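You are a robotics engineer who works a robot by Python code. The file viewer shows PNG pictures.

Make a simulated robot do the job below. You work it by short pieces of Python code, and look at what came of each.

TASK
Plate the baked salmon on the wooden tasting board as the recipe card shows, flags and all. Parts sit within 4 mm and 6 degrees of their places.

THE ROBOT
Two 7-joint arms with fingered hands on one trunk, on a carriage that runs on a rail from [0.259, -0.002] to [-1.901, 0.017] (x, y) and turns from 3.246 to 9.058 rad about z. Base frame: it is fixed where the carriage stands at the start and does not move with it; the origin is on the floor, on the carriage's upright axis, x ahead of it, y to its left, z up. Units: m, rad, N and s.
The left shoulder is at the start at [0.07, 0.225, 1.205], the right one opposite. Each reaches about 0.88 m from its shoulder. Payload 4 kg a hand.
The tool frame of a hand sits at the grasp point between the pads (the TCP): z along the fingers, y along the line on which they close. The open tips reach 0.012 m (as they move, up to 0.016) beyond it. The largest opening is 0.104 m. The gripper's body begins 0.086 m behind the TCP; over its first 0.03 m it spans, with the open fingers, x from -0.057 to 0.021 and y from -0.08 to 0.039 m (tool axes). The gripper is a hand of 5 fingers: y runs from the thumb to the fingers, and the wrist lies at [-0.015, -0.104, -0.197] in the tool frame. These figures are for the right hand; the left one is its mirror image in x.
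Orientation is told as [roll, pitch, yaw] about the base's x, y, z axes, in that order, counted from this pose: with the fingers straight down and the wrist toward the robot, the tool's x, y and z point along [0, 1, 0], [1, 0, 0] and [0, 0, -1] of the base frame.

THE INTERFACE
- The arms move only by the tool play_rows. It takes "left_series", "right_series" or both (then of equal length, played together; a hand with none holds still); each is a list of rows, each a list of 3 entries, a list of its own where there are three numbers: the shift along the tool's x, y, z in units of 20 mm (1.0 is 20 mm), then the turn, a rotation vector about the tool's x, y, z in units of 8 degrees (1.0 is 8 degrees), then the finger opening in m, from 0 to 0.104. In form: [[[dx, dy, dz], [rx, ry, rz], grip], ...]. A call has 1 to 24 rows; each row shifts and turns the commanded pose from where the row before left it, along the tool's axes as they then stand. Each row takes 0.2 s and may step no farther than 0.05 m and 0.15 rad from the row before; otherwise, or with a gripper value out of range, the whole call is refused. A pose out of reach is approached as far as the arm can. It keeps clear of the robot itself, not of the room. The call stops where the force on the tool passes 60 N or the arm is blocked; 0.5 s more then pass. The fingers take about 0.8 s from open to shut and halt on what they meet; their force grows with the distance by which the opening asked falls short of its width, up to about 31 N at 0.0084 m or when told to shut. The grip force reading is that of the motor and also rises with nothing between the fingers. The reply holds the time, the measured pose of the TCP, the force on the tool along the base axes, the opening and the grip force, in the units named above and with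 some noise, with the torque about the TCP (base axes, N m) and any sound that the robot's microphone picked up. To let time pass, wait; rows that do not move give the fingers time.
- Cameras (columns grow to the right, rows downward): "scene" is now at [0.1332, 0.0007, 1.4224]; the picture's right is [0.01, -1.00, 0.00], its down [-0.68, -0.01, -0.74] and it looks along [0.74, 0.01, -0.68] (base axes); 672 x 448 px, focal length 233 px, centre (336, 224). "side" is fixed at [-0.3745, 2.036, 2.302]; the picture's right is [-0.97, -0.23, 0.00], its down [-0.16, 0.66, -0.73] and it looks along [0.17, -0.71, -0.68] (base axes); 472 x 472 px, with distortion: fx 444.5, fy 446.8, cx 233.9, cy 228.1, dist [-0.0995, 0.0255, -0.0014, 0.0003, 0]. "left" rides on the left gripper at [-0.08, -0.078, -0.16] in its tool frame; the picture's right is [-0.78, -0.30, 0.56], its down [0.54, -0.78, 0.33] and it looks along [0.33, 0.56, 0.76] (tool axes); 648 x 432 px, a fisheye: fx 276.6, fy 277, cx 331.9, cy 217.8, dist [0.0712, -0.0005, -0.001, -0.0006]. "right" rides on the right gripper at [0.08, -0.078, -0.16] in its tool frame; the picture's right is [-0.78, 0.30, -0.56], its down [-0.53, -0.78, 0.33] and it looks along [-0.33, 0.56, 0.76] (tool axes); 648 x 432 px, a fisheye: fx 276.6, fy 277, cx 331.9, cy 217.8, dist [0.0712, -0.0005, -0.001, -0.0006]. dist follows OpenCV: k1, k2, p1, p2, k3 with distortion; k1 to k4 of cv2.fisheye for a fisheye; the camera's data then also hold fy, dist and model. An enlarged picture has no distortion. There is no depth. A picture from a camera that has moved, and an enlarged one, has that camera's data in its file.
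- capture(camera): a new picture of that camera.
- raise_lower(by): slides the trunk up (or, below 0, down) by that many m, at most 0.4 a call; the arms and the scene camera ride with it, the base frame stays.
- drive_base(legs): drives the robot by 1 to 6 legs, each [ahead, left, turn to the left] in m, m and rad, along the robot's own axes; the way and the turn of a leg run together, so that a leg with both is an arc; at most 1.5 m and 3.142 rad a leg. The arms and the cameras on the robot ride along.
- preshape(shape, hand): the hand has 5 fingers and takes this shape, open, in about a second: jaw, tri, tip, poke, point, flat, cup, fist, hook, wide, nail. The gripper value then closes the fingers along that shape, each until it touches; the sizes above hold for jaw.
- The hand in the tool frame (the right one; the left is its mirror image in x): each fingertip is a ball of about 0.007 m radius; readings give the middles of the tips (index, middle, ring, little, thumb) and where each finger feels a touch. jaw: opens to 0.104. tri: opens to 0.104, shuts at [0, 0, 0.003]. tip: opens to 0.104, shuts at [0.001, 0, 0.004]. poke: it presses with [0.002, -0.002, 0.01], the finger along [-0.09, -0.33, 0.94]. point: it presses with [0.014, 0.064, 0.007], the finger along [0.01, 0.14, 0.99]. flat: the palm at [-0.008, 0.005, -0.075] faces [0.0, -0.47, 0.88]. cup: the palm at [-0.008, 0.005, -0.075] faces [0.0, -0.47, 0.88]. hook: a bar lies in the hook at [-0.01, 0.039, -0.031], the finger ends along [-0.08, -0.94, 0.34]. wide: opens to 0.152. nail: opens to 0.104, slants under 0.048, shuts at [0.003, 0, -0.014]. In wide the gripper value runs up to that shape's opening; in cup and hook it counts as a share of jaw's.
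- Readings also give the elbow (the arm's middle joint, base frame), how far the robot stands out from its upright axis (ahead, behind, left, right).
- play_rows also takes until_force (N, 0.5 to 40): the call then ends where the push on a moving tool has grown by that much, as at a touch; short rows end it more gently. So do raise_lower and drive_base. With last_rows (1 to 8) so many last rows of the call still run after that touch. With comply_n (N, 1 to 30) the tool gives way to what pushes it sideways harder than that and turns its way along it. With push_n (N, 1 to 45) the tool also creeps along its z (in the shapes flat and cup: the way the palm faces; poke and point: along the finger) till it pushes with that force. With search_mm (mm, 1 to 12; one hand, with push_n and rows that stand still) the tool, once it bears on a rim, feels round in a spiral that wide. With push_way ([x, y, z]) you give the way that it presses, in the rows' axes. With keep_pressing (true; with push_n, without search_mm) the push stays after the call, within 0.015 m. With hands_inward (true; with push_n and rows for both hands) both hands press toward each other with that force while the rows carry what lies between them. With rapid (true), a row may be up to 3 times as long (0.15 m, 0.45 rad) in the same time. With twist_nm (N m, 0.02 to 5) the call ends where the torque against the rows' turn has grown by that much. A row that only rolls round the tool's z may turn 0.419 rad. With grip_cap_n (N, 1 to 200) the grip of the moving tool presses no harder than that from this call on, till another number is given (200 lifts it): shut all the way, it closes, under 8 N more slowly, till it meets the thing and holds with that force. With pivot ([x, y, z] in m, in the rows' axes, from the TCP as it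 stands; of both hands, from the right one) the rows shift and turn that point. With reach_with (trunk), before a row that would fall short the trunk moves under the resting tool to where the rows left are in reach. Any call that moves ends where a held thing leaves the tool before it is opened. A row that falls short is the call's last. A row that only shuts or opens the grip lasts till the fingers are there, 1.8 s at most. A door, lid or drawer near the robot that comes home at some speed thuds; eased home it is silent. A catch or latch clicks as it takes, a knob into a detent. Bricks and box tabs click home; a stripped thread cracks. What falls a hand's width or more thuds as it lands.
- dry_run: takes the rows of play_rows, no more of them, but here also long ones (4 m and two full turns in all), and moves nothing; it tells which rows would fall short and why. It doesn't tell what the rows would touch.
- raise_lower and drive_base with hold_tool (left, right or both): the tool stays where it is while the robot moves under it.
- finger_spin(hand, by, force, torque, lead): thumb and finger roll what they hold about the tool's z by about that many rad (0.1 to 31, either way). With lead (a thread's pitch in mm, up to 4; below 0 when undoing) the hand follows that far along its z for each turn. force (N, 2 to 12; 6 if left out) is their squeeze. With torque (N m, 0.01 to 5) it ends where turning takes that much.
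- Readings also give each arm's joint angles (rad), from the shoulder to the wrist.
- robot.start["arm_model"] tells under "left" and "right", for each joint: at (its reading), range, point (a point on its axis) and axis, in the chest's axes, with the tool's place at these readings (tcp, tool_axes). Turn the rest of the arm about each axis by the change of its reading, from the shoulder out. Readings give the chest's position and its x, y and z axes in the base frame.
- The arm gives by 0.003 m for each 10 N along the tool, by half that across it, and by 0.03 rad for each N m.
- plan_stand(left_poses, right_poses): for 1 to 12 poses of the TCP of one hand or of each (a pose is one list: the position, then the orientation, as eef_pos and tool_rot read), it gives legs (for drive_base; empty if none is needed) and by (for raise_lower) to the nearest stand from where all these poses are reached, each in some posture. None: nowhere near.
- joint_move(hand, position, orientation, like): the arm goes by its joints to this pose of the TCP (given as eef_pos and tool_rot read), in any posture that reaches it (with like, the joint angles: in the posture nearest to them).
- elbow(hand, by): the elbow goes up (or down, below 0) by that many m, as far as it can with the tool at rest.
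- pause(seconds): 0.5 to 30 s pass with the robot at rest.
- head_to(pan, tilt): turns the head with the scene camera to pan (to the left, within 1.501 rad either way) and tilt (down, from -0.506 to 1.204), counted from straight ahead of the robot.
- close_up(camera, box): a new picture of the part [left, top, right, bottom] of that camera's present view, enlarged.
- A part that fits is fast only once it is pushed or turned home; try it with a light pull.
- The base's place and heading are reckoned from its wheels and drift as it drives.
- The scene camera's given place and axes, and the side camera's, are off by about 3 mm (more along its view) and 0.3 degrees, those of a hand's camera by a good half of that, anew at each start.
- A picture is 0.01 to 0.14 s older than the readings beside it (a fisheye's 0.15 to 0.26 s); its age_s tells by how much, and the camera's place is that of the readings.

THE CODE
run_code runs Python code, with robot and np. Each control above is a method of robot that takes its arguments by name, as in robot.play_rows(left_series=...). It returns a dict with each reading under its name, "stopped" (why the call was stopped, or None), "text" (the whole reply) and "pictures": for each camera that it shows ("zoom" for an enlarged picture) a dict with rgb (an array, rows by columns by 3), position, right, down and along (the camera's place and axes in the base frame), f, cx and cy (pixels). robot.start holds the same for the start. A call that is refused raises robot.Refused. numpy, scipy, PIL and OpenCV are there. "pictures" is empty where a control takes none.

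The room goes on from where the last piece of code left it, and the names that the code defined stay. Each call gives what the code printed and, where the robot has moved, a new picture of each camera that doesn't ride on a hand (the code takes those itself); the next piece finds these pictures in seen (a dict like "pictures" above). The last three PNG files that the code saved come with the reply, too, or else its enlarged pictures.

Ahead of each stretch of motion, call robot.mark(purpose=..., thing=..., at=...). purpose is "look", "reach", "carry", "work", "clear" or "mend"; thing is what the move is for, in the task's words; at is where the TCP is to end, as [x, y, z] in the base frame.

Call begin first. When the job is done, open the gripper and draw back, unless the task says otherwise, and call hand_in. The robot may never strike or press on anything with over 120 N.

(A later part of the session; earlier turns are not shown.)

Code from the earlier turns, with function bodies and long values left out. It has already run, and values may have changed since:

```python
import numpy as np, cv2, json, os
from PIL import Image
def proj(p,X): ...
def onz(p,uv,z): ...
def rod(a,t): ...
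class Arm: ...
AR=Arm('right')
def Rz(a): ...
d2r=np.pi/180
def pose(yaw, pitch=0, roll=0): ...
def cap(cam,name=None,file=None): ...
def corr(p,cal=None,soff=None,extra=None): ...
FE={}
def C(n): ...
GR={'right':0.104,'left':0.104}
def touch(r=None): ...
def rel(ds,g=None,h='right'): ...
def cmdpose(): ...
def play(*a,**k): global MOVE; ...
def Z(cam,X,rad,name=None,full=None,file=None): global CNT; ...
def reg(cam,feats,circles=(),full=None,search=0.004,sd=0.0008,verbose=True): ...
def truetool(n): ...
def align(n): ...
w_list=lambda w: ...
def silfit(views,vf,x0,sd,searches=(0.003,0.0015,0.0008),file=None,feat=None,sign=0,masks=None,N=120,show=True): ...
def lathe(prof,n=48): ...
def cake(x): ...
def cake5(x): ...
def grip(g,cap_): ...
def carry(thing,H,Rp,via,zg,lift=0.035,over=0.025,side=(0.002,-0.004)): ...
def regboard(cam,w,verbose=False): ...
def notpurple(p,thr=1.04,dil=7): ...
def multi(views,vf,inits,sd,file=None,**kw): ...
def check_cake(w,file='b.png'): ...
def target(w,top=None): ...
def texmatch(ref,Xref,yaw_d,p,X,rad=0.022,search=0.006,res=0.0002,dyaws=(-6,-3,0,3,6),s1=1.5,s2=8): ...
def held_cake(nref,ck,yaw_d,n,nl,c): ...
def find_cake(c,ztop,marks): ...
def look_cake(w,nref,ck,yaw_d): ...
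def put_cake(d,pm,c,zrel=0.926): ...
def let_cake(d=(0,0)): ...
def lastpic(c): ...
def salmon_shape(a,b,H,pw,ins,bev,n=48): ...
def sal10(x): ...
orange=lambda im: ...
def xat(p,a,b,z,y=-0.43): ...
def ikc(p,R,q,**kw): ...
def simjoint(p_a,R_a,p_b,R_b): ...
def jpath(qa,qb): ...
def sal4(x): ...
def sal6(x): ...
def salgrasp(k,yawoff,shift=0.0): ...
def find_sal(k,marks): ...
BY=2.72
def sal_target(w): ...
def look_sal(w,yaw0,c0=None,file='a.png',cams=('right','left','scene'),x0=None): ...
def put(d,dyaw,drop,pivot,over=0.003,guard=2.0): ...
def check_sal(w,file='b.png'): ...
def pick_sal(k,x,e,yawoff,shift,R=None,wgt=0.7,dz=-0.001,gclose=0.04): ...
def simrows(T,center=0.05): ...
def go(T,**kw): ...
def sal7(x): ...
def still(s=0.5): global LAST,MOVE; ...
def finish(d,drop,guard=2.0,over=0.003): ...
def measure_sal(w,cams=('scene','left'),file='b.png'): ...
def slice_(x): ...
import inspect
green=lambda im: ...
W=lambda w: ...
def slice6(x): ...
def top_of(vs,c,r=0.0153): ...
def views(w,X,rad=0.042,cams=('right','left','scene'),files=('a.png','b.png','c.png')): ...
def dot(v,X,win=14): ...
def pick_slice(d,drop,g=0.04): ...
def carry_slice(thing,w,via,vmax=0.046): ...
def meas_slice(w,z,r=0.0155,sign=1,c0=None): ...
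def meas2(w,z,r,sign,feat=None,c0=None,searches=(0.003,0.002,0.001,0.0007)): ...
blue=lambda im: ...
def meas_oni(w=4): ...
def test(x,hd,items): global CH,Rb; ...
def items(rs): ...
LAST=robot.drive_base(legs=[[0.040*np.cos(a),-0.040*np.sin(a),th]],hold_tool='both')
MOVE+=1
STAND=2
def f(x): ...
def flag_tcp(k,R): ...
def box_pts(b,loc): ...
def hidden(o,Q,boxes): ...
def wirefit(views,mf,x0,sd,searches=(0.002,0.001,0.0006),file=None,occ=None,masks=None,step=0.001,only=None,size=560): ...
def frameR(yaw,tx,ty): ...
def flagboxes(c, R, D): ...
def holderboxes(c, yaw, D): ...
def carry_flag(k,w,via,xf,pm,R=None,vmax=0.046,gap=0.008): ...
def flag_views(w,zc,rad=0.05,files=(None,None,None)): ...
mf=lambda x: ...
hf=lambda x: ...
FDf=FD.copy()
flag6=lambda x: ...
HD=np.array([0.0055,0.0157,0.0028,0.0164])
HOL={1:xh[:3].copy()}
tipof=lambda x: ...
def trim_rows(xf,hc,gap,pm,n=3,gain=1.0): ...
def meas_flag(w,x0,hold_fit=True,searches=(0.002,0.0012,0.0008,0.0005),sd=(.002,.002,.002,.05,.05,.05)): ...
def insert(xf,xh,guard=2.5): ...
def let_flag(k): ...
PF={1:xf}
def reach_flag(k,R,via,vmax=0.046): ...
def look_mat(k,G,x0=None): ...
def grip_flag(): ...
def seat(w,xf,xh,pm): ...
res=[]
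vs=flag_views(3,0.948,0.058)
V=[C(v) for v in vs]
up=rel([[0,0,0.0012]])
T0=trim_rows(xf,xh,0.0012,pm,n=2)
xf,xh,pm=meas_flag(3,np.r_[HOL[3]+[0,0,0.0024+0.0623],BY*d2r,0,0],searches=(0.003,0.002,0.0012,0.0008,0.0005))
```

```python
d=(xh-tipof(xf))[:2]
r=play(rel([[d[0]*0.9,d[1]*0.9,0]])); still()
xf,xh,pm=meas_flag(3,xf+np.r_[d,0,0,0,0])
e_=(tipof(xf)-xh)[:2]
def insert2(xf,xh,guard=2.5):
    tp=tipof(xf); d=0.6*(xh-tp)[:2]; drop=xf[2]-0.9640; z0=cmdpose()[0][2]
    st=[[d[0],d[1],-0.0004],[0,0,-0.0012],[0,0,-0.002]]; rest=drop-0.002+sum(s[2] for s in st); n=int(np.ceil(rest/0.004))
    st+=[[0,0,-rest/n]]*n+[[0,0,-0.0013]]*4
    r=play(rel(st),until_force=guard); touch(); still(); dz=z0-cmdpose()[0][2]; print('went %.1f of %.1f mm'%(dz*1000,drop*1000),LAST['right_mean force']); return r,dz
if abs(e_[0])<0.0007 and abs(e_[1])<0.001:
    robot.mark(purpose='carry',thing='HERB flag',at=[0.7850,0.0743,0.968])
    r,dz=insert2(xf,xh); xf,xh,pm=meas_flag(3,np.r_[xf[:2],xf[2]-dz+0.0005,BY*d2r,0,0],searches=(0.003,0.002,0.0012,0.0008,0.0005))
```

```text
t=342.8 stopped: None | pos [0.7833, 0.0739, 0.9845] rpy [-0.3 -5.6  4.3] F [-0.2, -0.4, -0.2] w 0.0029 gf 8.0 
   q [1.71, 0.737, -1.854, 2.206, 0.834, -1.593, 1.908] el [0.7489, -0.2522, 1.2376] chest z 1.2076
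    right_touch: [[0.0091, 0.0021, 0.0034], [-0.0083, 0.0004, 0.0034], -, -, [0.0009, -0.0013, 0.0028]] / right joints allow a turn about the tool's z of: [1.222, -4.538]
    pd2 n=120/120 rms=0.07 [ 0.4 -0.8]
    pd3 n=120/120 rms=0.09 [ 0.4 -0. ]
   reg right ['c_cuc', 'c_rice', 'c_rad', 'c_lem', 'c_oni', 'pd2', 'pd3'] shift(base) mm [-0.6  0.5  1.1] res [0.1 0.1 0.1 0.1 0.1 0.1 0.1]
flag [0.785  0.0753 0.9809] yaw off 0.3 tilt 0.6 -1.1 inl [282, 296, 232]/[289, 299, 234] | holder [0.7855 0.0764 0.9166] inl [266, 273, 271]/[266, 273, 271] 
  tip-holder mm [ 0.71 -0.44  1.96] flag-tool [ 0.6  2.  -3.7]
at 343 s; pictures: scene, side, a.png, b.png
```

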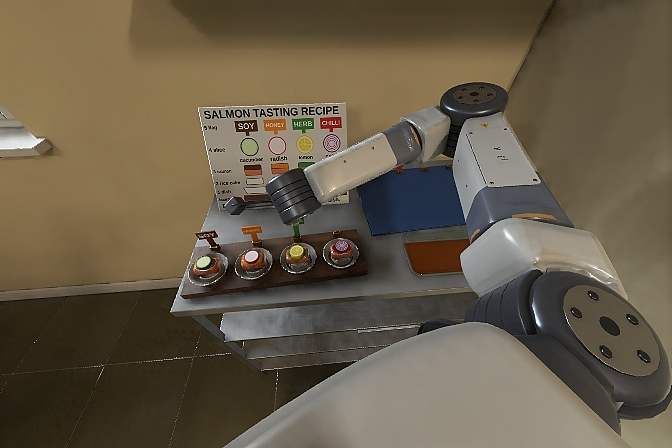

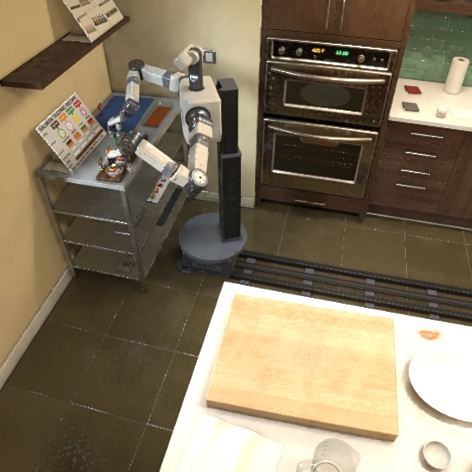

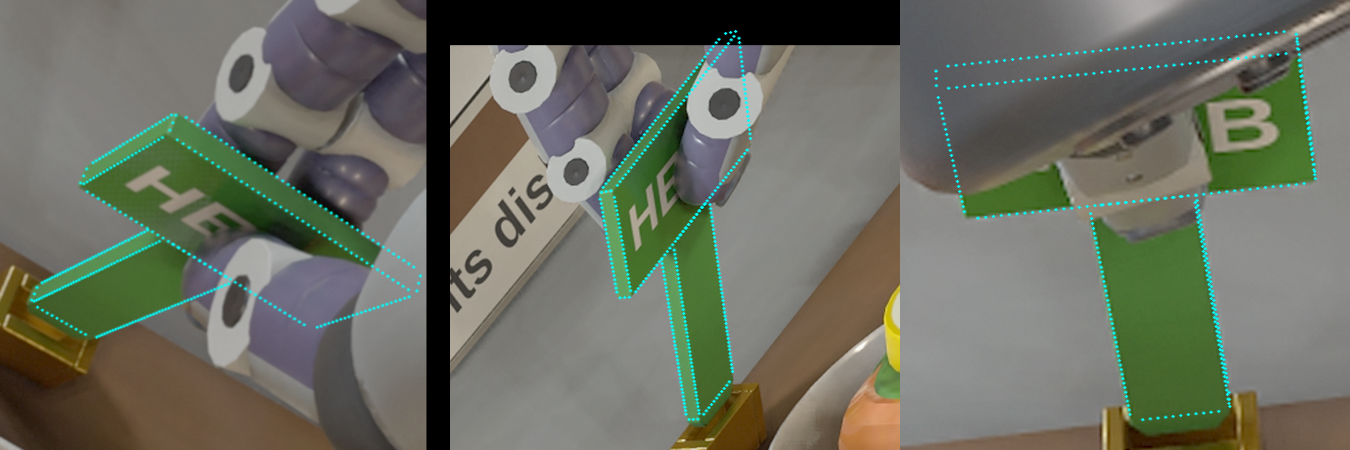

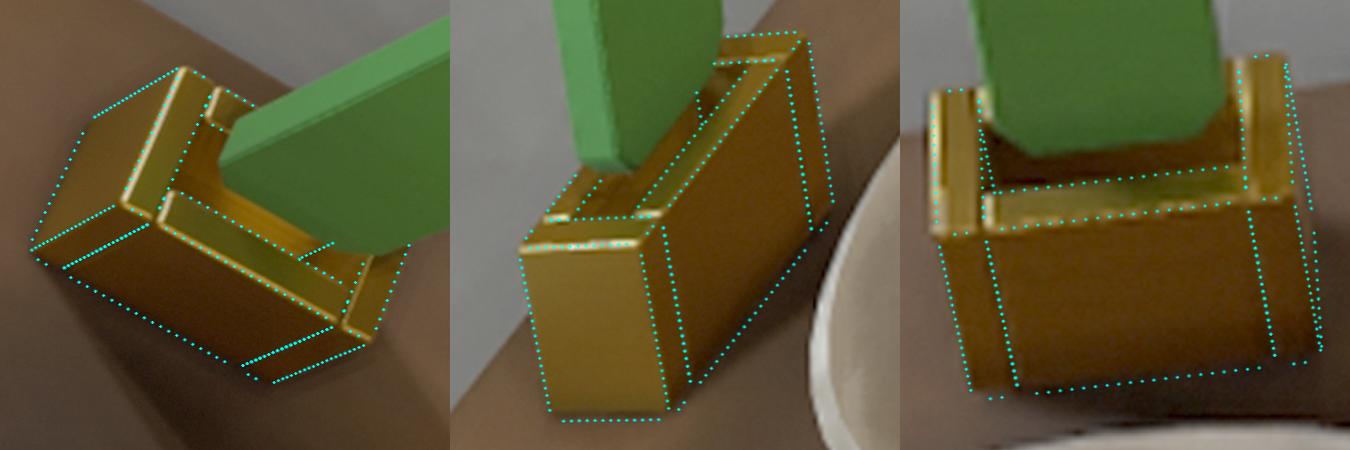

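```python
def insert2(xf,xh,guard=2.5,gain=(1.0,0.5)):
    tp=tipof(xf); d=np.array(gain)*(xh-tp)[:2]; drop=xf[2]-0.9640; z0=cmdpose()[0][2]
    st=[[d[0],d[1],-0.0001],[0,0,-0.0008],[0,0,-0.0015]]; rest=drop-0.002+sum(s[2] for s in st); n=int(np.ceil(rest/0.004))
    st+=[[0,0,-rest/n]]*n+[[0,0,-0.0013]]*4
    r=play(rel(st),until_force=guard); touch(); still(); dz=z0-cmdpose()[0][2]; print('went %.1f of %.1f mm'%(dz*1000,drop*1000),LAST['right_mean force']); return r,dz
robot.mark(purpose='carry',thing='HERB flag',at=[0.7840,0.0743,0.968])
r,dz=insert2(xf,xh); xf,xh,pm=meas_flag(3,np.r_[xf[:2],xf[2]-dz+0.0005,BY*d2r,0,0],searches=(0.003,0.002,0.0012,0.0008,0.0005))
```

```text
t=344.8 stopped: stopped in row 5 (right hand): the force on the tool changed by as much as was asked; the commanded pose now lies on the row's line, as far along as the tool got | pos [0.7819, 0.0737, 0.983] rpy [-0.3 -5.6  4.3] F [0.9, 0.0, 0.3] w 0.0032 gf 8.0 
   q [1.705, 0.733, -1.852, 2.21, 0.833, -1.599, 1.913] el [0.75, -0.2536, 1.2383] chest z 1.2075
    right_touch: [[0.0083, 0.0022, 0.003], [-0.0079, 0.0013, 0.0026], -, -, [0.0002, -0.0026, 0.0032]] / right joints allow a turn about the tool's z of: [1.222, -4.538] / stopped in row 5 (right hand): the force on the tool changed by as much as was asked; the commanded pose now lies on the row's line, as far along as the tool got
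   tips [0.0085, 0.0067, 0.0029] [-0.0076, 0.0054, 0.0034] [0.0015, -0.0081, 0.0015] {'right_touch': [[0.0083, 0.0022, 0.003], [-0.0079, 0.0013, 0.0026], None, None, [0.0002, -0.0026, 0.0032]]}
went 1.5 of 16.9 mm [-0.12, -0.19, 0.4]
    pd2 n=120/120 rms=0.32 [ 0.8 -0.2]
    pd3 n=120/120 rms=0.26 [ 1.  -0.2]
   reg right ['c_cuc', 'c_rice', 'c_rad', 'c_lem', 'c_oni', 'pd2', 'pd3'] shift(base) mm [-0.9  0.1 -0.2] res [0.1 0.1 0.1 0.1 0.2 0.2 0.1]
flag [0.7833 0.0759 0.9798] yaw off 0.8 tilt 0.5 -0.6 inl [290, 293, 228]/[295, 295, 228] | holder [0.7854 0.0764 0.9168] inl [246, 256, 273]/[246, 256, 273] 
  tip-holder mm [-1.52  0.01  0.67] flag-tool [ 0.5  2.1 -3.6]
at 345 s; pictures: scene, side, a.png, b.png
```

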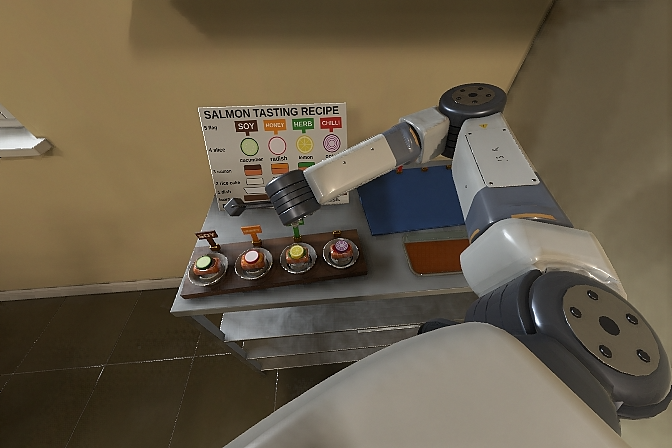

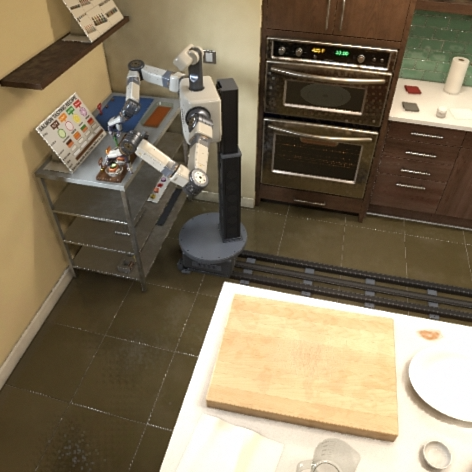

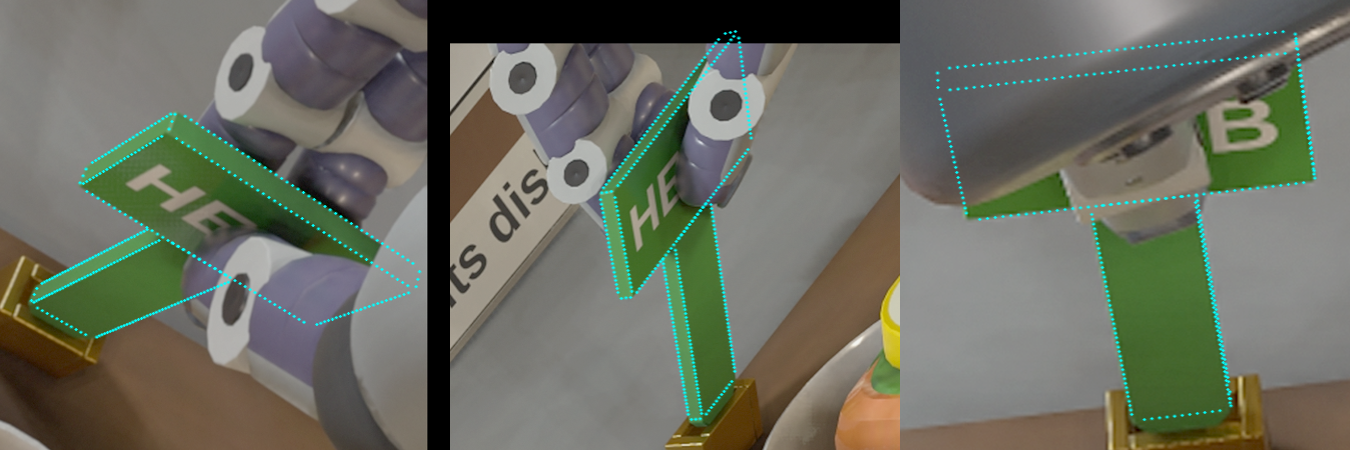

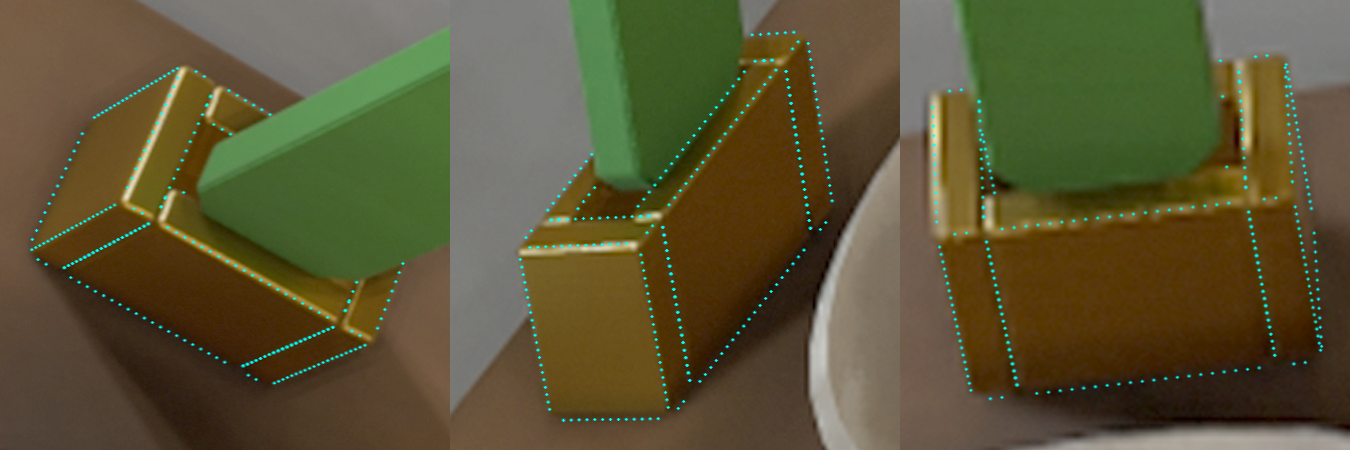

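```python
robot.mark(purpose='mend',thing='HERB flag',at=[0.7835,0.0740,0.968])
z0=cmdpose()[0][2]; drop=xf[2]-0.9640
st=[[0.0004,0,0.0012],[0.0008,0.0001,0.0002],[0,0,-0.0012],[0,0,-0.0015]]; rest=drop-0.002+sum(s[2] for s in st); n_=int(np.ceil(rest/0.004))
st+=[[0,0,-rest/n_]]*n_+[[0,0,-0.0013]]*4
r=play(rel(st),until_force=2.5); touch(); still(); dz=z0-cmdpose()[0][2]; print(dz,drop)
xf,xh,pm=meas_flag(3,np.r_[xf[0]+0.001,xf[1],xf[2]-dz+0.0005,BY*d2r,0,0],searches=(0.003,0.002,0.0012,0.0008,0.0005))
```

```text
t=348.3 stopped: stopped in row 12 (right hand): the force on the tool changed by as much as was asked; the commanded pose now lies on the row's line, as far along as the tool got | pos [0.7855, 0.0749, 0.9669] rpy [-0.3 -5.6  4.3] F [-0.4, 0.3, -0.8] w 0.0026 gf 7.9 
   q [1.669, 0.73, -1.866, 2.196, 0.789, -1.585, 1.922] el [0.7512, -0.25, 1.2313] chest z 1.2075
    right_touch: [[0.0091, 0.0018, 0.0038], [-0.008, 0.001, 0.0035], -, -, [0.0015, -0.0026, 0.0034]] / right joints allow a turn about the tool's z of: [1.222, -4.538] / stopped in row 12 (right hand): the force on the tool changed by as much as was asked; the commanded pose now lies on the row's line, as far along as the tool got
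   tips [0.0081, 0.007, 0.004] [-0.0076, 0.0054, 0.0034] [0.0015, -0.0081, 0.0015] {'right_touch': [[0.0091, 0.0018, 0.0038], [-0.008, 0.001, 0.0035], None, None, [0.0015, -0.0026, 0.0034]]}
0.01658881904159315 0.015844445078451064
    pd2 n=120/120 rms=0.48 [ 1.6 -1.3]
    pd3 n=120/120 rms=0.33 [ 1.6 -1.5]
   reg right ['c_cuc', 'c_rice', 'c_rad', 'c_lem', 'c_oni', 'pd2', 'pd3'] shift(base) mm [-1.6  1.2 -0.3] res [0.1 0.2 0.1 0.1 0.1 0.1 0.1]
flag [0.7858 0.0763 0.9638] yaw off -2.1 tilt -0.1 -0.3 inl [258, 262, 179]/[261, 266, 184] | holder [0.7854 0.0764 0.9166] inl [246, 262, 281]/[246, 262, 281] 
  tip-holder mm [  0.69  -0.18 -15.15] flag-tool [ 0.9  2.1 -3.8]
at 349 s; pictures: scene, side, a.png, b.png
```

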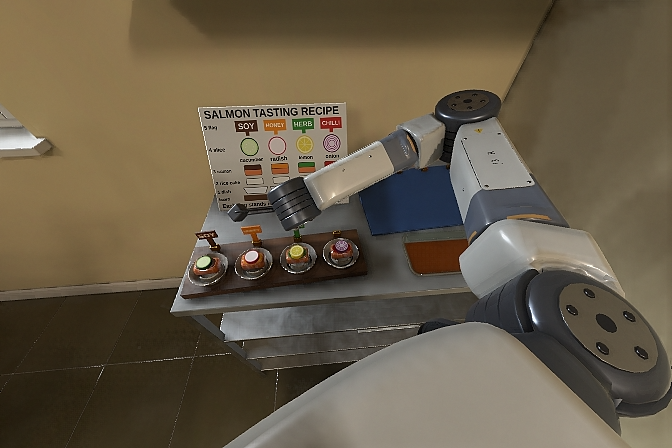

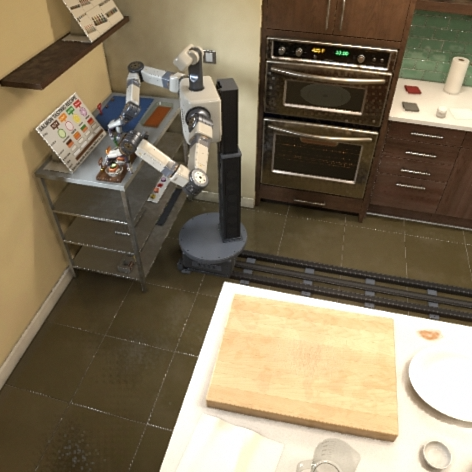

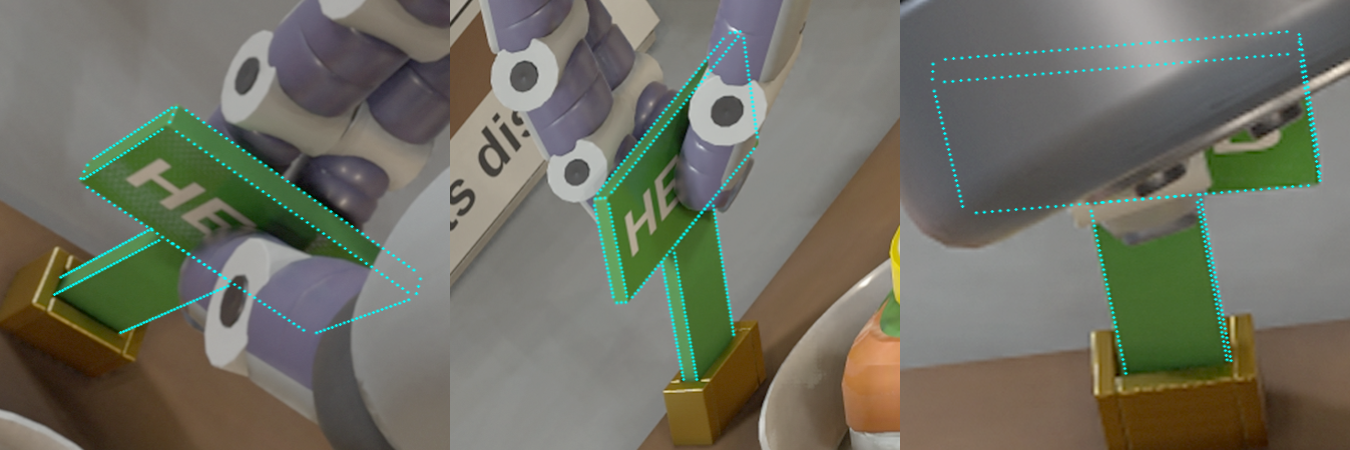

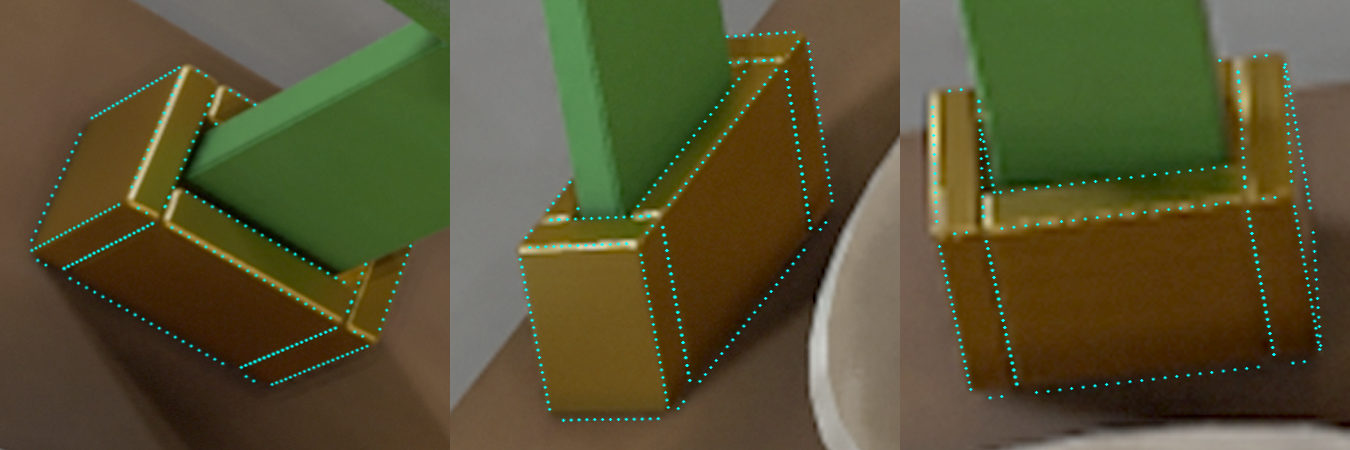

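```python
print(LAST['time'],LAST['right_eef_pos'],LAST['right_gripper_width'],LAST['right_grip_force'],GR,MOVE,cmdpose()[0],list(PF))
f=cap('right',file='a.png'); s=cap('scene',file='b.png'); print(f.get('position'))
```

```text
348.9 [0.7855, 0.0749, 0.9669] 0.0026 7.9 {'right': 0.0, 'left': 0.104} 266 [0.7846 0.0735 0.9666] [1, 2]
[0.6876 0.1467 1.1192]
at 349 s; pictures: scene, side, a.png, b.png
```

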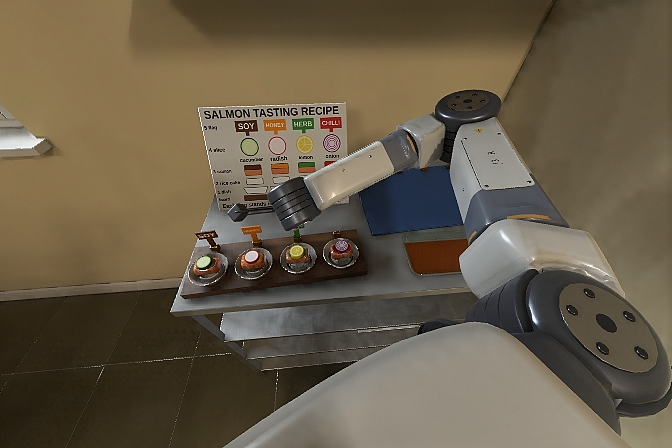

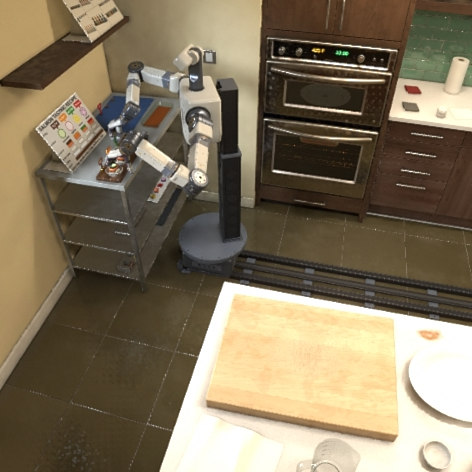

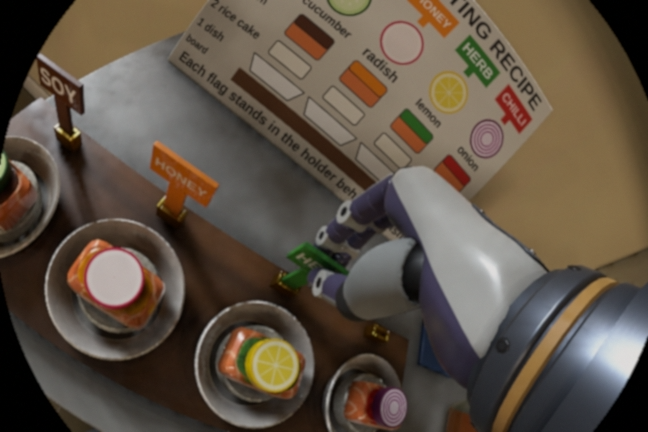

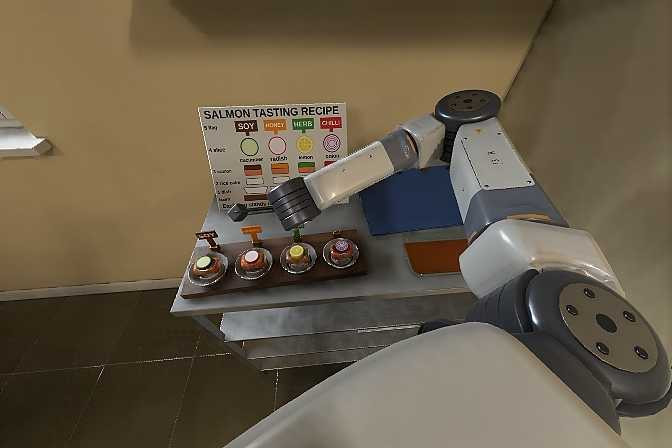

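```python
let_flag('herb'); FE['h3']['gone']=True
xf,xh,pm=meas_flag(3,xf,searches=(0.003,0.002,0.0012,0.0008,0.0005)); PF[3]=xf
assert np.abs(xf[3:6]-[BY*d2r,0,0]).max()<3.5*d2r
Image.open('a.png').save('c.png')
Rs=pose(3,3.5,-7)
G=reach_flag('chilli',Rs,[[0.85,-0.03,1.03],[0.96,-0.19,1.03]],vmax=0.044)
x,pm=look_mat('chilli',G)
```

```text
t=350.4 stopped: None | pos [0.7855, 0.0749, 0.9667] rpy [-0.3 -5.6  4.3] F [0.0, 0.0, -0.5] w 0.0245 gf 0.0 
   q [1.669, 0.73, -1.868, 2.194, 0.787, -1.583, 1.923] el [0.7483, -0.251, 1.2257] chest z 1.2076
    right_mean force: [-0.04, -0.06, 0.46] / right joints allow a turn about the tool's z of: [1.222, -4.538]
   tips [0.0086, 0.0194, 0.0041] [-0.009, 0.0197, 0.0038] [0.0001, -0.0199, 0.0018] {}
    pd2 n=120/120 rms=0.49 [ 1.6 -1.2]
    pd3 n=120/120 rms=0.33 [ 1.6 -1.4]
   reg right ['c_cuc', 'c_rice', 'c_rad', 'c_lem', 'c_oni', 'pd2', 'pd3'] shift(base) mm [-1.5  1.1 -0.3] res [0.  0.2 0.1 0.2 0.1 0.  0.1]
flag [0.7861 0.0762 0.9638] yaw off -1.8 tilt -0.2 -0.1 inl [289, 295, 144]/[289, 298, 156] | holder [0.7854 0.0764 0.9166] inl [246, 259, 275]/[246, 259, 275] 
  tip-holder mm [  0.85  -0.3  -15.18] flag-tool [ 1.2  2.  -3.6]
q4 2.2179269678983804 1.2344647824555357 err 8.981189632524665e-08 first [[0.0, 0.0, 0.0], [0.0, 0.0, 13.0], [7.0, -12.0, 45.0], [29.0, -46.0, 57.0]] last [[-37.0, 32.0, 65.0], [-8.0, 8.0, 49.0], [0.0, 0.0, 13.0], [0.0, -0.0, 0.0]]
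rows 15 {'card': 0.073, 'wall': 0.291, 'back': 0.032} every row is in reach
t=354.4 stopped: None | pos [1.0781, -0.2995, 0.952] rpy [-6.9 -3.3  3.1] F [0.2, 1.0, -0.2] w 0.0246 gf 0.1 
   q [1.635, 1.258, -1.868, 1.239, 1.187, -0.768, 0.579] el [0.6695, -0.4066, 1.2097] chest z 1.2085
    right joints allow a turn about the tool's z of: [1.745, -1.047]
   reg right [] shift(base) mm [0. 0. 0.] res []
[ 1.0776 -0.2988  0.9504] [ 0.4663 -0.1281 -1.4709] inl [234, 276]/[247, 278] flag-tool [ 0.3655 -1.0373 -2.6714]
at 355 s; pictures: scene, side, c.png, b.png, a.png
```

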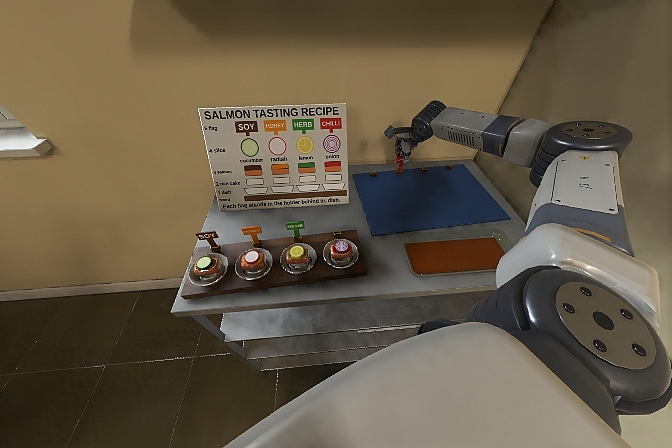

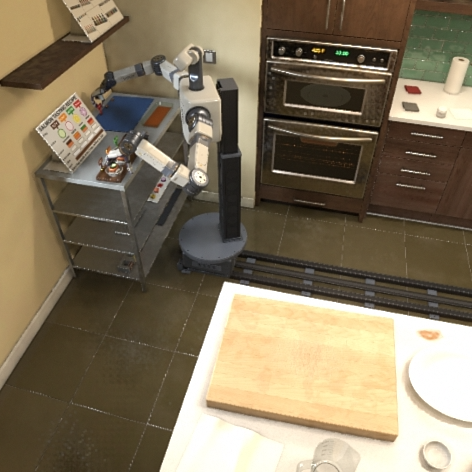

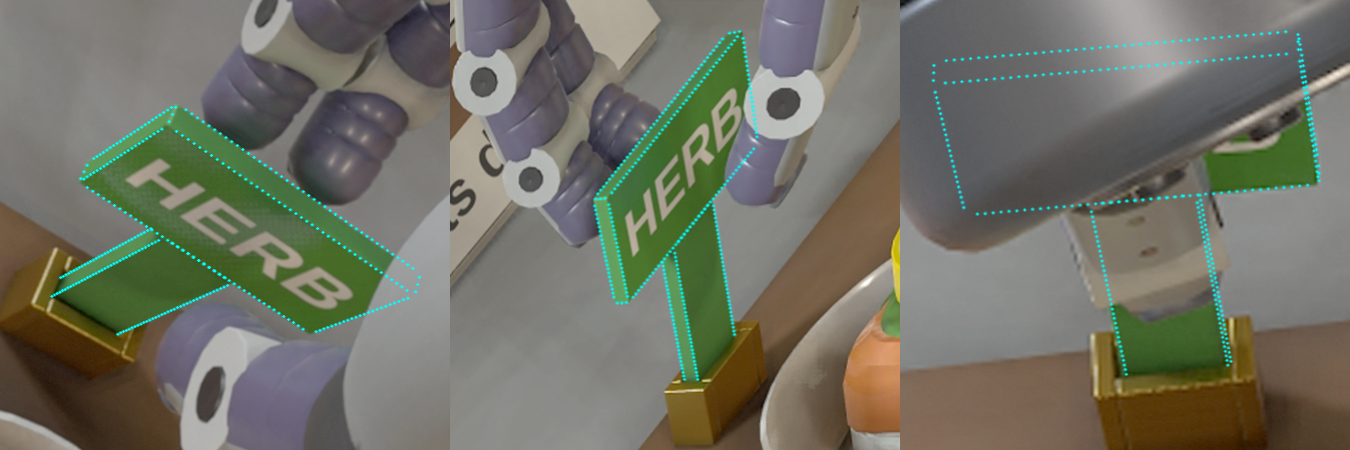

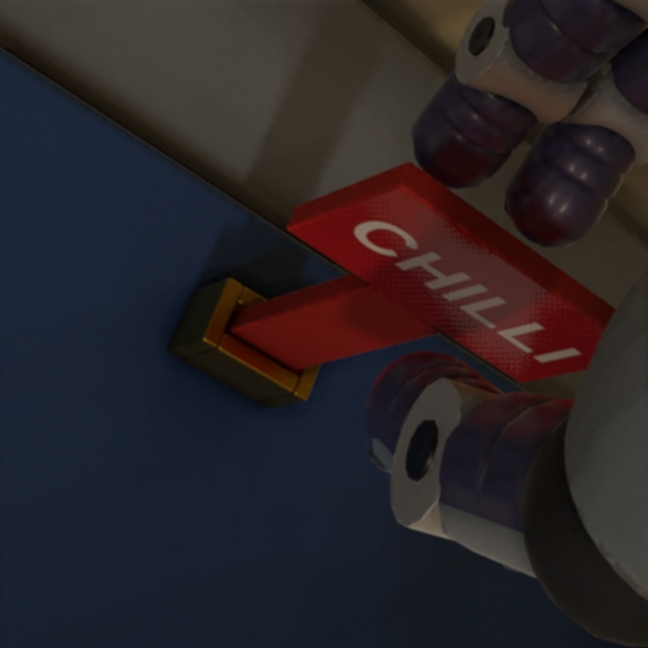

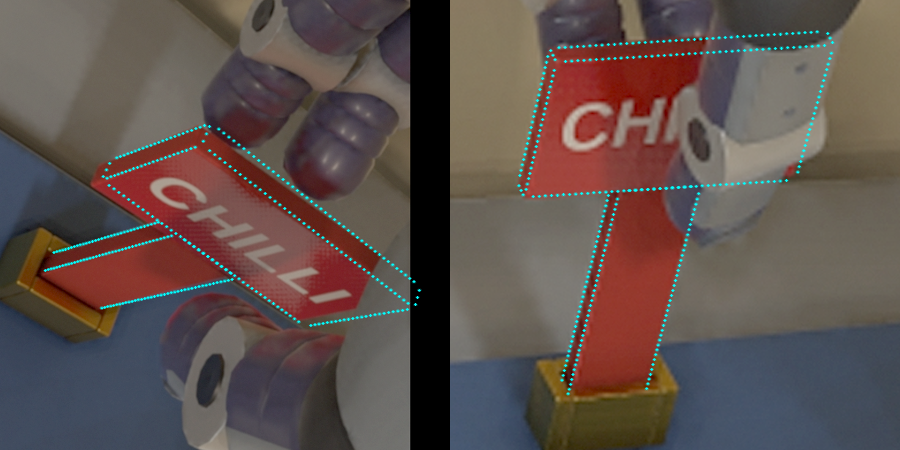

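```python
grip_flag(); FE['fchilli']['gone']=True
n=Z('right',G-[0,0,0.03],0.05,None,None,file='c.png')
pc,Rc=cmdpose(); x=np.r_[pc+[0.0006,0.0005,-0.004],3*d2r,0,0]
r=carry_flag('chilli',4,[[1.03,-0.275,1.025],[0.93,-0.18,1.038],[0.835,-0.08,1.035]],x,pc,R=Rc,gap=0.011,vmax=0.044)
pc=cmdpose()[0]
xf,xh,pm=meas_flag(4,np.r_[pc+[0.001,0.0015,-0.004],BY*d2r,0,0],searches=(0.004,0.003,0.002,0.0012,0.0008,0.0005)); print((pm-pc)*1000)
```

```text
t=356.4 stopped: None | pos [1.0781, -0.2993, 0.9525] rpy [-6.9 -3.3  3.1] F [-0.1, -0.1, -0.8] w 0.0 gf 7.1 
   q [1.635, 1.258, -1.868, 1.239, 1.185, -0.768, 0.579] el [0.6695, -0.4066, 1.2097] chest z 1.2085
    right_mean force: [-0.13, -0.22, 0.09] / right_touch: [[0.0085, 0.0001, 0.0039], [-0.0089, 0.0009, 0.0033], -, -, [0.0002, -0.0044, 0.0039]] / right joints allow a turn about the tool's z of: [1.745, -1.047]
   tips [0.0096, 0.005, 0.0049] [-0.0089, 0.0063, 0.0045] [0.0005, -0.0101, 0.0039] {'right_touch': [[0.0085, 0.0001, 0.0039], [-0.0089, 0.0009, 0.0033], None, None, [0.0002, -0.0044, 0.0039]]}
q4 max 2.3452777291041587 err 1.2334443522001788e-07 first rows [[0.0, 0.0, 0.0], [0.0, 0.0, 4.0], [0.0, 0.0, 14.4], [-7.5, 3.3, 43.3], [-38.3, 18.2, 66.4]]
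rows 14 {'card': 0.1, 'wall': 0.29, 'back': 0.037} every row is in reach
t=359.8 stopped: None | pos [0.7896, -0.0354, 0.9918] rpy [-6.9 -3.4  3.1] F [0.0, -1.1, -0.6] w 0.0001 gf 8.6 
   q [1.77, 1.038, -1.881, 2.351, 0.86, -1.62, 1.707] el [0.7087, -0.3471, 1.2334] chest z 1.2067
    right joints allow a turn about the tool's z of: [1.222, -4.538] / heard: thud
   tips [0.0085, 0.004, 0.0036] [-0.0091, 0.0042, 0.0013] [-0.0006, -0.0039, 0.0015] {}
    pd3 n=120/120 rms=0.30 [ 1.4 -1.3]
    pd4 n=120/120 rms=0.06 [ 1.4 -1. ]
   reg right ['c_lem', 'c_oni', 'c_dish', 'pd3', 'pd4'] shift(base) mm [-1.5  1.1  0.8] res [0.  0.1 0.1 0.1 0.2]
flag [ 0.7928 -0.0338  0.9908] yaw off -0.4 tilt -1.0 0.5 inl [283, 228, 322]/[309, 240, 339] | holder [ 0.7931 -0.0338  0.9166] inl [250, 215, 273]/[264, 217, 273] 
  tip-holder mm [-0.89 -1.15 11.85] flag-tool [ 3.4  2.1 -2.3]
[-1.9912 -1.8187 -0.5893]
at 360 s; pictures: scene, side, c.png, a.png, b.png
```

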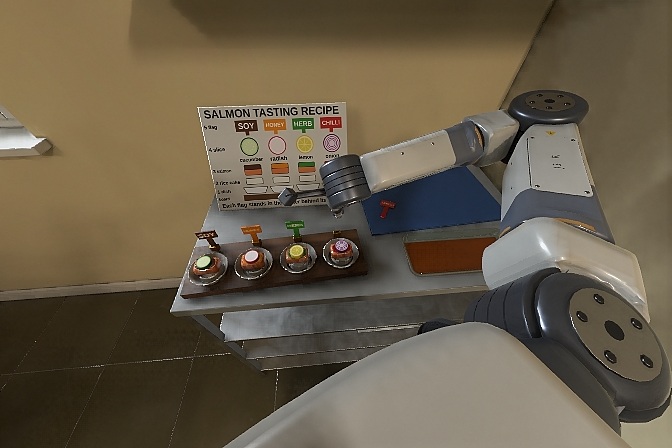

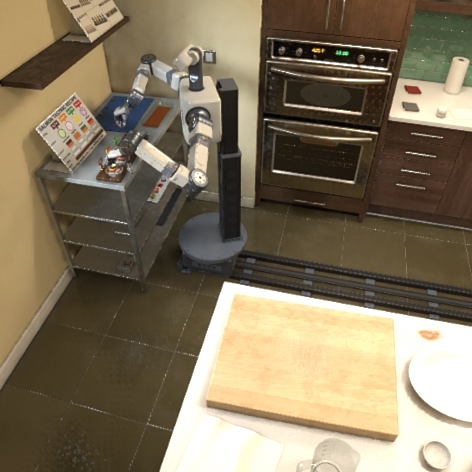

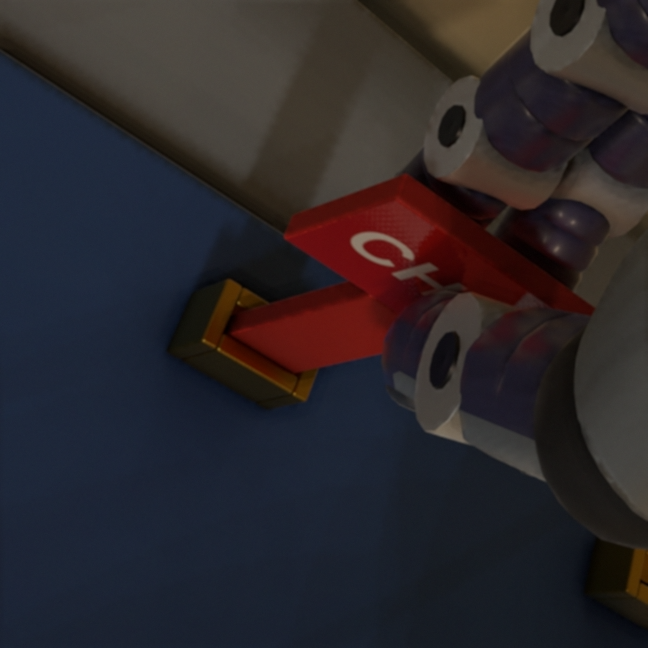

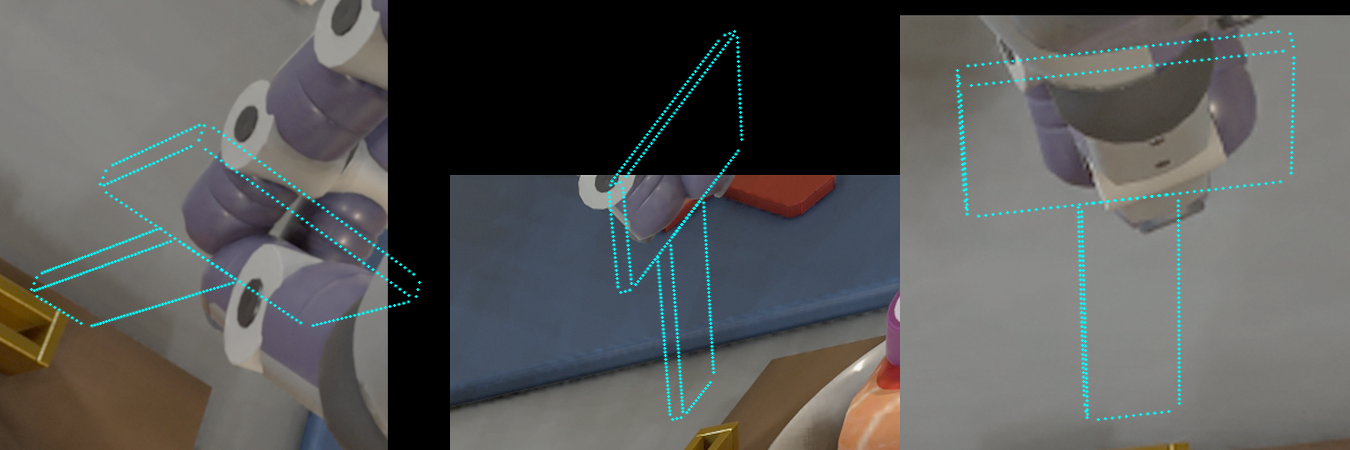

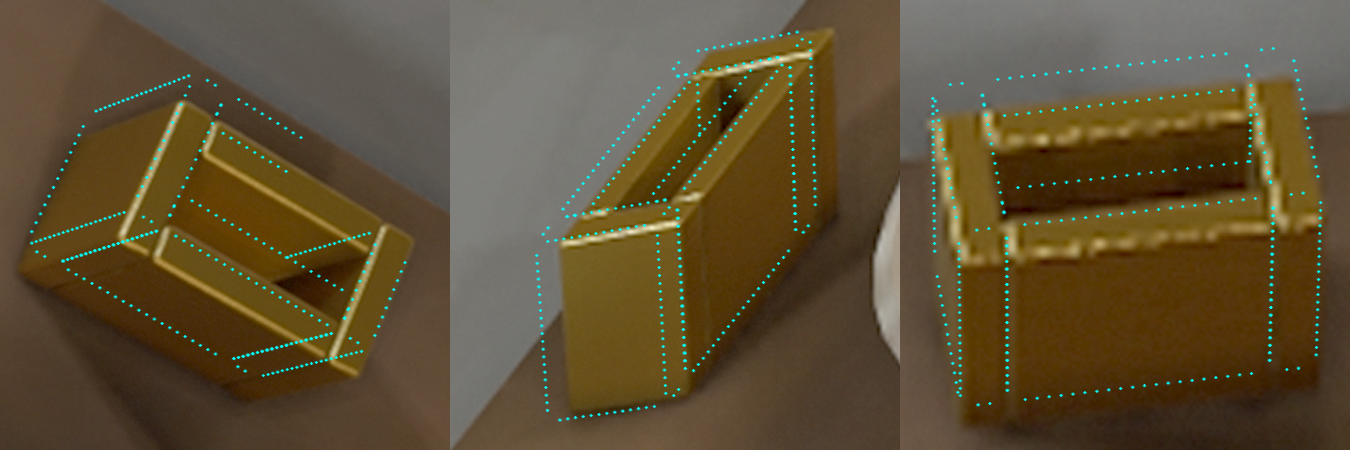

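```python
HOL.pop(4,None)
fs=reg('scene',['h4','c_rice','c_cuc','c_rad','c_slice','c_lem','c_oni'],[('pd%d'%k,.046,dict(sign=1)) for k in (1,2,3,4)])
Xg=onz(corr(dict(fs,stand=STAND)),(386,208),0.889); print(Xg)
nS=Z('scene',Xg,0.08,None,fs,file='a.png')
fr=cap('right',file='b.png'); fl=cap('left',file='c.png'); print(proj(fr,Xg),proj(fl,Xg))
```

```text
pd1 n=116/120 rms=0.17 [ 0.1 -0.1]
    pd2 n=120/120 rms=0.15 [ 0. -0.]
    pd3 n=120/120 rms=0.13 [0.1 0. ]
    pd4 n=119/120 rms=0.12 [-0.   0.1]
   reg scene ['h4', 'c_rice', 'c_cuc', 'c_rad', 'c_slice', 'c_lem', 'c_oni', 'pd1', 'pd2', 'pd3', 'pd4'] shift(base) mm [-0.2 -0.   0.2] res [0.  0.  0.  0.  0.1 0.  0.1 0.1 0.  0.  0.1]
[ 0.8972 -0.2042  0.889 ]
[[383.1434 281.1091]] [[486.3996 -12.0723]]
at 360 s; pictures: a.png, b.png, c.png
```

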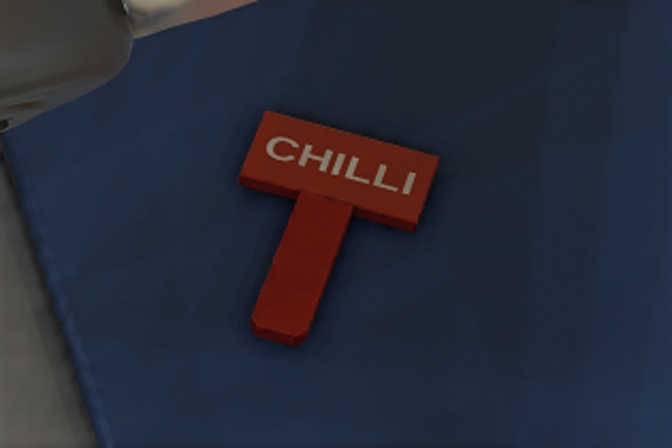

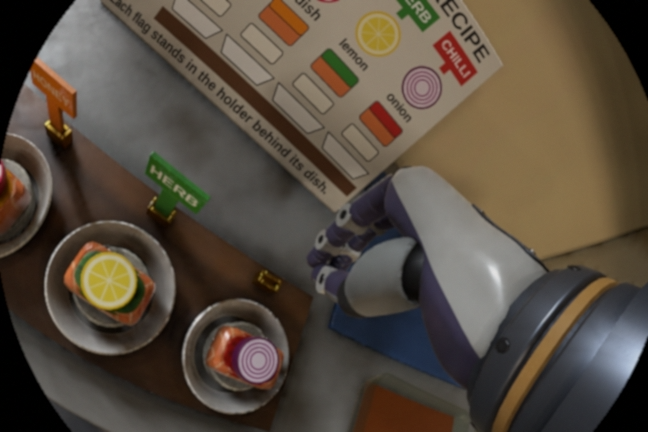

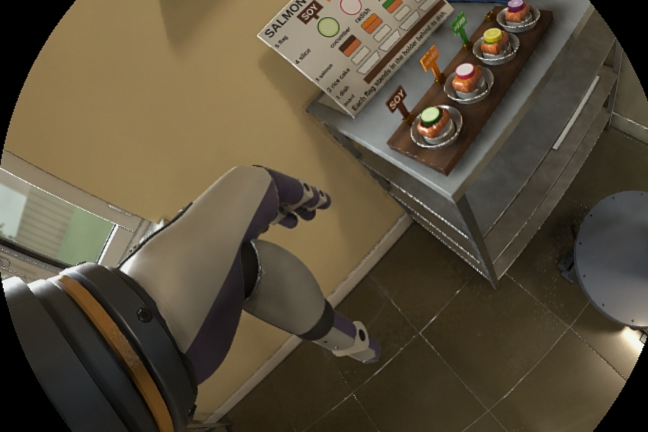

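```python
p=C(nS); zt=0.8868+0.004
cs=[onz(p,uv,zt) for uv in [(266,112),(439,157),(416,223),(238,175),(251,327),(304,338)]]; print(np.round(cs,4))
ctr=np.mean(cs[:4],0); tipc=np.mean(cs[4:],0); psi=np.arctan2(*(ctr-tipc)[1::-1]); print(ctr,psi/d2r)
RL=lambda psi:Rz(psi)@rod([0,1,0],np.pi/2)     # flag frame: x=-text normal, z=tip->top
lay=lambda x:flagboxes(np.r_[x[:2],x[3]],RL(x[2]),FDf)
xl,inf=wirefit([p],lay,[ctr[0],ctr[1],psi,0.8888],[.003,.003,.1,.0003],file='a.png',searches=(0.002,0.001,0.0006)); print(xl[:2],xl[2]/d2r,xl[3],inf); print(RL(xl[2]).round(2))
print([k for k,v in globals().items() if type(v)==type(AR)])
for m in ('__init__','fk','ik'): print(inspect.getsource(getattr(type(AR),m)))
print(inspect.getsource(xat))
print(robot.start['arm_model']['left'])
```

```text
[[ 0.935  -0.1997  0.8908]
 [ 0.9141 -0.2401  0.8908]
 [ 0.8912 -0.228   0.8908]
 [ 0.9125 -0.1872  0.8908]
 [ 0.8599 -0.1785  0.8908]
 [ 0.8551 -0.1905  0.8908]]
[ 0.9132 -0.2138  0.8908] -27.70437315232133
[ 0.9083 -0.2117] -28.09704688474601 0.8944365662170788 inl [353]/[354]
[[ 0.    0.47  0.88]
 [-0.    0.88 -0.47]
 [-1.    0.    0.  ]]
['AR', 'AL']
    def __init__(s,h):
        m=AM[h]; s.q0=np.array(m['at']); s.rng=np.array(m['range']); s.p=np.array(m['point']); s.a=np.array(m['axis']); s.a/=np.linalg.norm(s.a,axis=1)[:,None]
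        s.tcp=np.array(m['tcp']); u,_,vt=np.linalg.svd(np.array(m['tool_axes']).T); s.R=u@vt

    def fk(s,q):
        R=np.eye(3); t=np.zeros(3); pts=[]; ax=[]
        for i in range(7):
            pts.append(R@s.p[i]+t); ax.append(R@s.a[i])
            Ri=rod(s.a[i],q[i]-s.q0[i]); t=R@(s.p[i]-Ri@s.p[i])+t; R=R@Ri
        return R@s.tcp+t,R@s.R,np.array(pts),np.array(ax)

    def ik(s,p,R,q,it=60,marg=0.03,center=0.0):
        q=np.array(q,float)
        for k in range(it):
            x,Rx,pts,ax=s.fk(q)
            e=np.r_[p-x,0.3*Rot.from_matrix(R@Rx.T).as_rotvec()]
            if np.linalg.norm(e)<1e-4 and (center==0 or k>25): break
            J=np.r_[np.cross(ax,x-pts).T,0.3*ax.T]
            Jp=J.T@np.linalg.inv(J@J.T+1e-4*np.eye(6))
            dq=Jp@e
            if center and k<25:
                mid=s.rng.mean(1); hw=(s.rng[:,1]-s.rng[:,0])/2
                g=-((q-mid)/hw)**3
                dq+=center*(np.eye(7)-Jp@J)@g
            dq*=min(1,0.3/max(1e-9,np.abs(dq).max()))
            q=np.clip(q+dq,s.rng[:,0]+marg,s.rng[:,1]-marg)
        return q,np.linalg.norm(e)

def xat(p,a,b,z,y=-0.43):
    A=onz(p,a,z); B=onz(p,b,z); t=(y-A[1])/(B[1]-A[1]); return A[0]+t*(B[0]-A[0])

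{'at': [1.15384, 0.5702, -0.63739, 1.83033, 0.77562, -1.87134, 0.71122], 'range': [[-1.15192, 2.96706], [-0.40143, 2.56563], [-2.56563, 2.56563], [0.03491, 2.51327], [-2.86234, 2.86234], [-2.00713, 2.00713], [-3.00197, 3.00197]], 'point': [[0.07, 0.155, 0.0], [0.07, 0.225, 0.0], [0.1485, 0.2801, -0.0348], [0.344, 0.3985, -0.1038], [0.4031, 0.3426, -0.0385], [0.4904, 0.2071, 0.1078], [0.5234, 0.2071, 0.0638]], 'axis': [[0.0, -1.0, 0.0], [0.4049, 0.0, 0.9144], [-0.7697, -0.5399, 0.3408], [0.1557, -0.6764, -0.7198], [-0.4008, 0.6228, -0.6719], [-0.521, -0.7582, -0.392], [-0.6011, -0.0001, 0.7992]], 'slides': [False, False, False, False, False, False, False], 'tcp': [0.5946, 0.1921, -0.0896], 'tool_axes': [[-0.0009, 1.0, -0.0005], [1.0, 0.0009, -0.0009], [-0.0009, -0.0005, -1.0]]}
at 360 s; pictures: a.png
```

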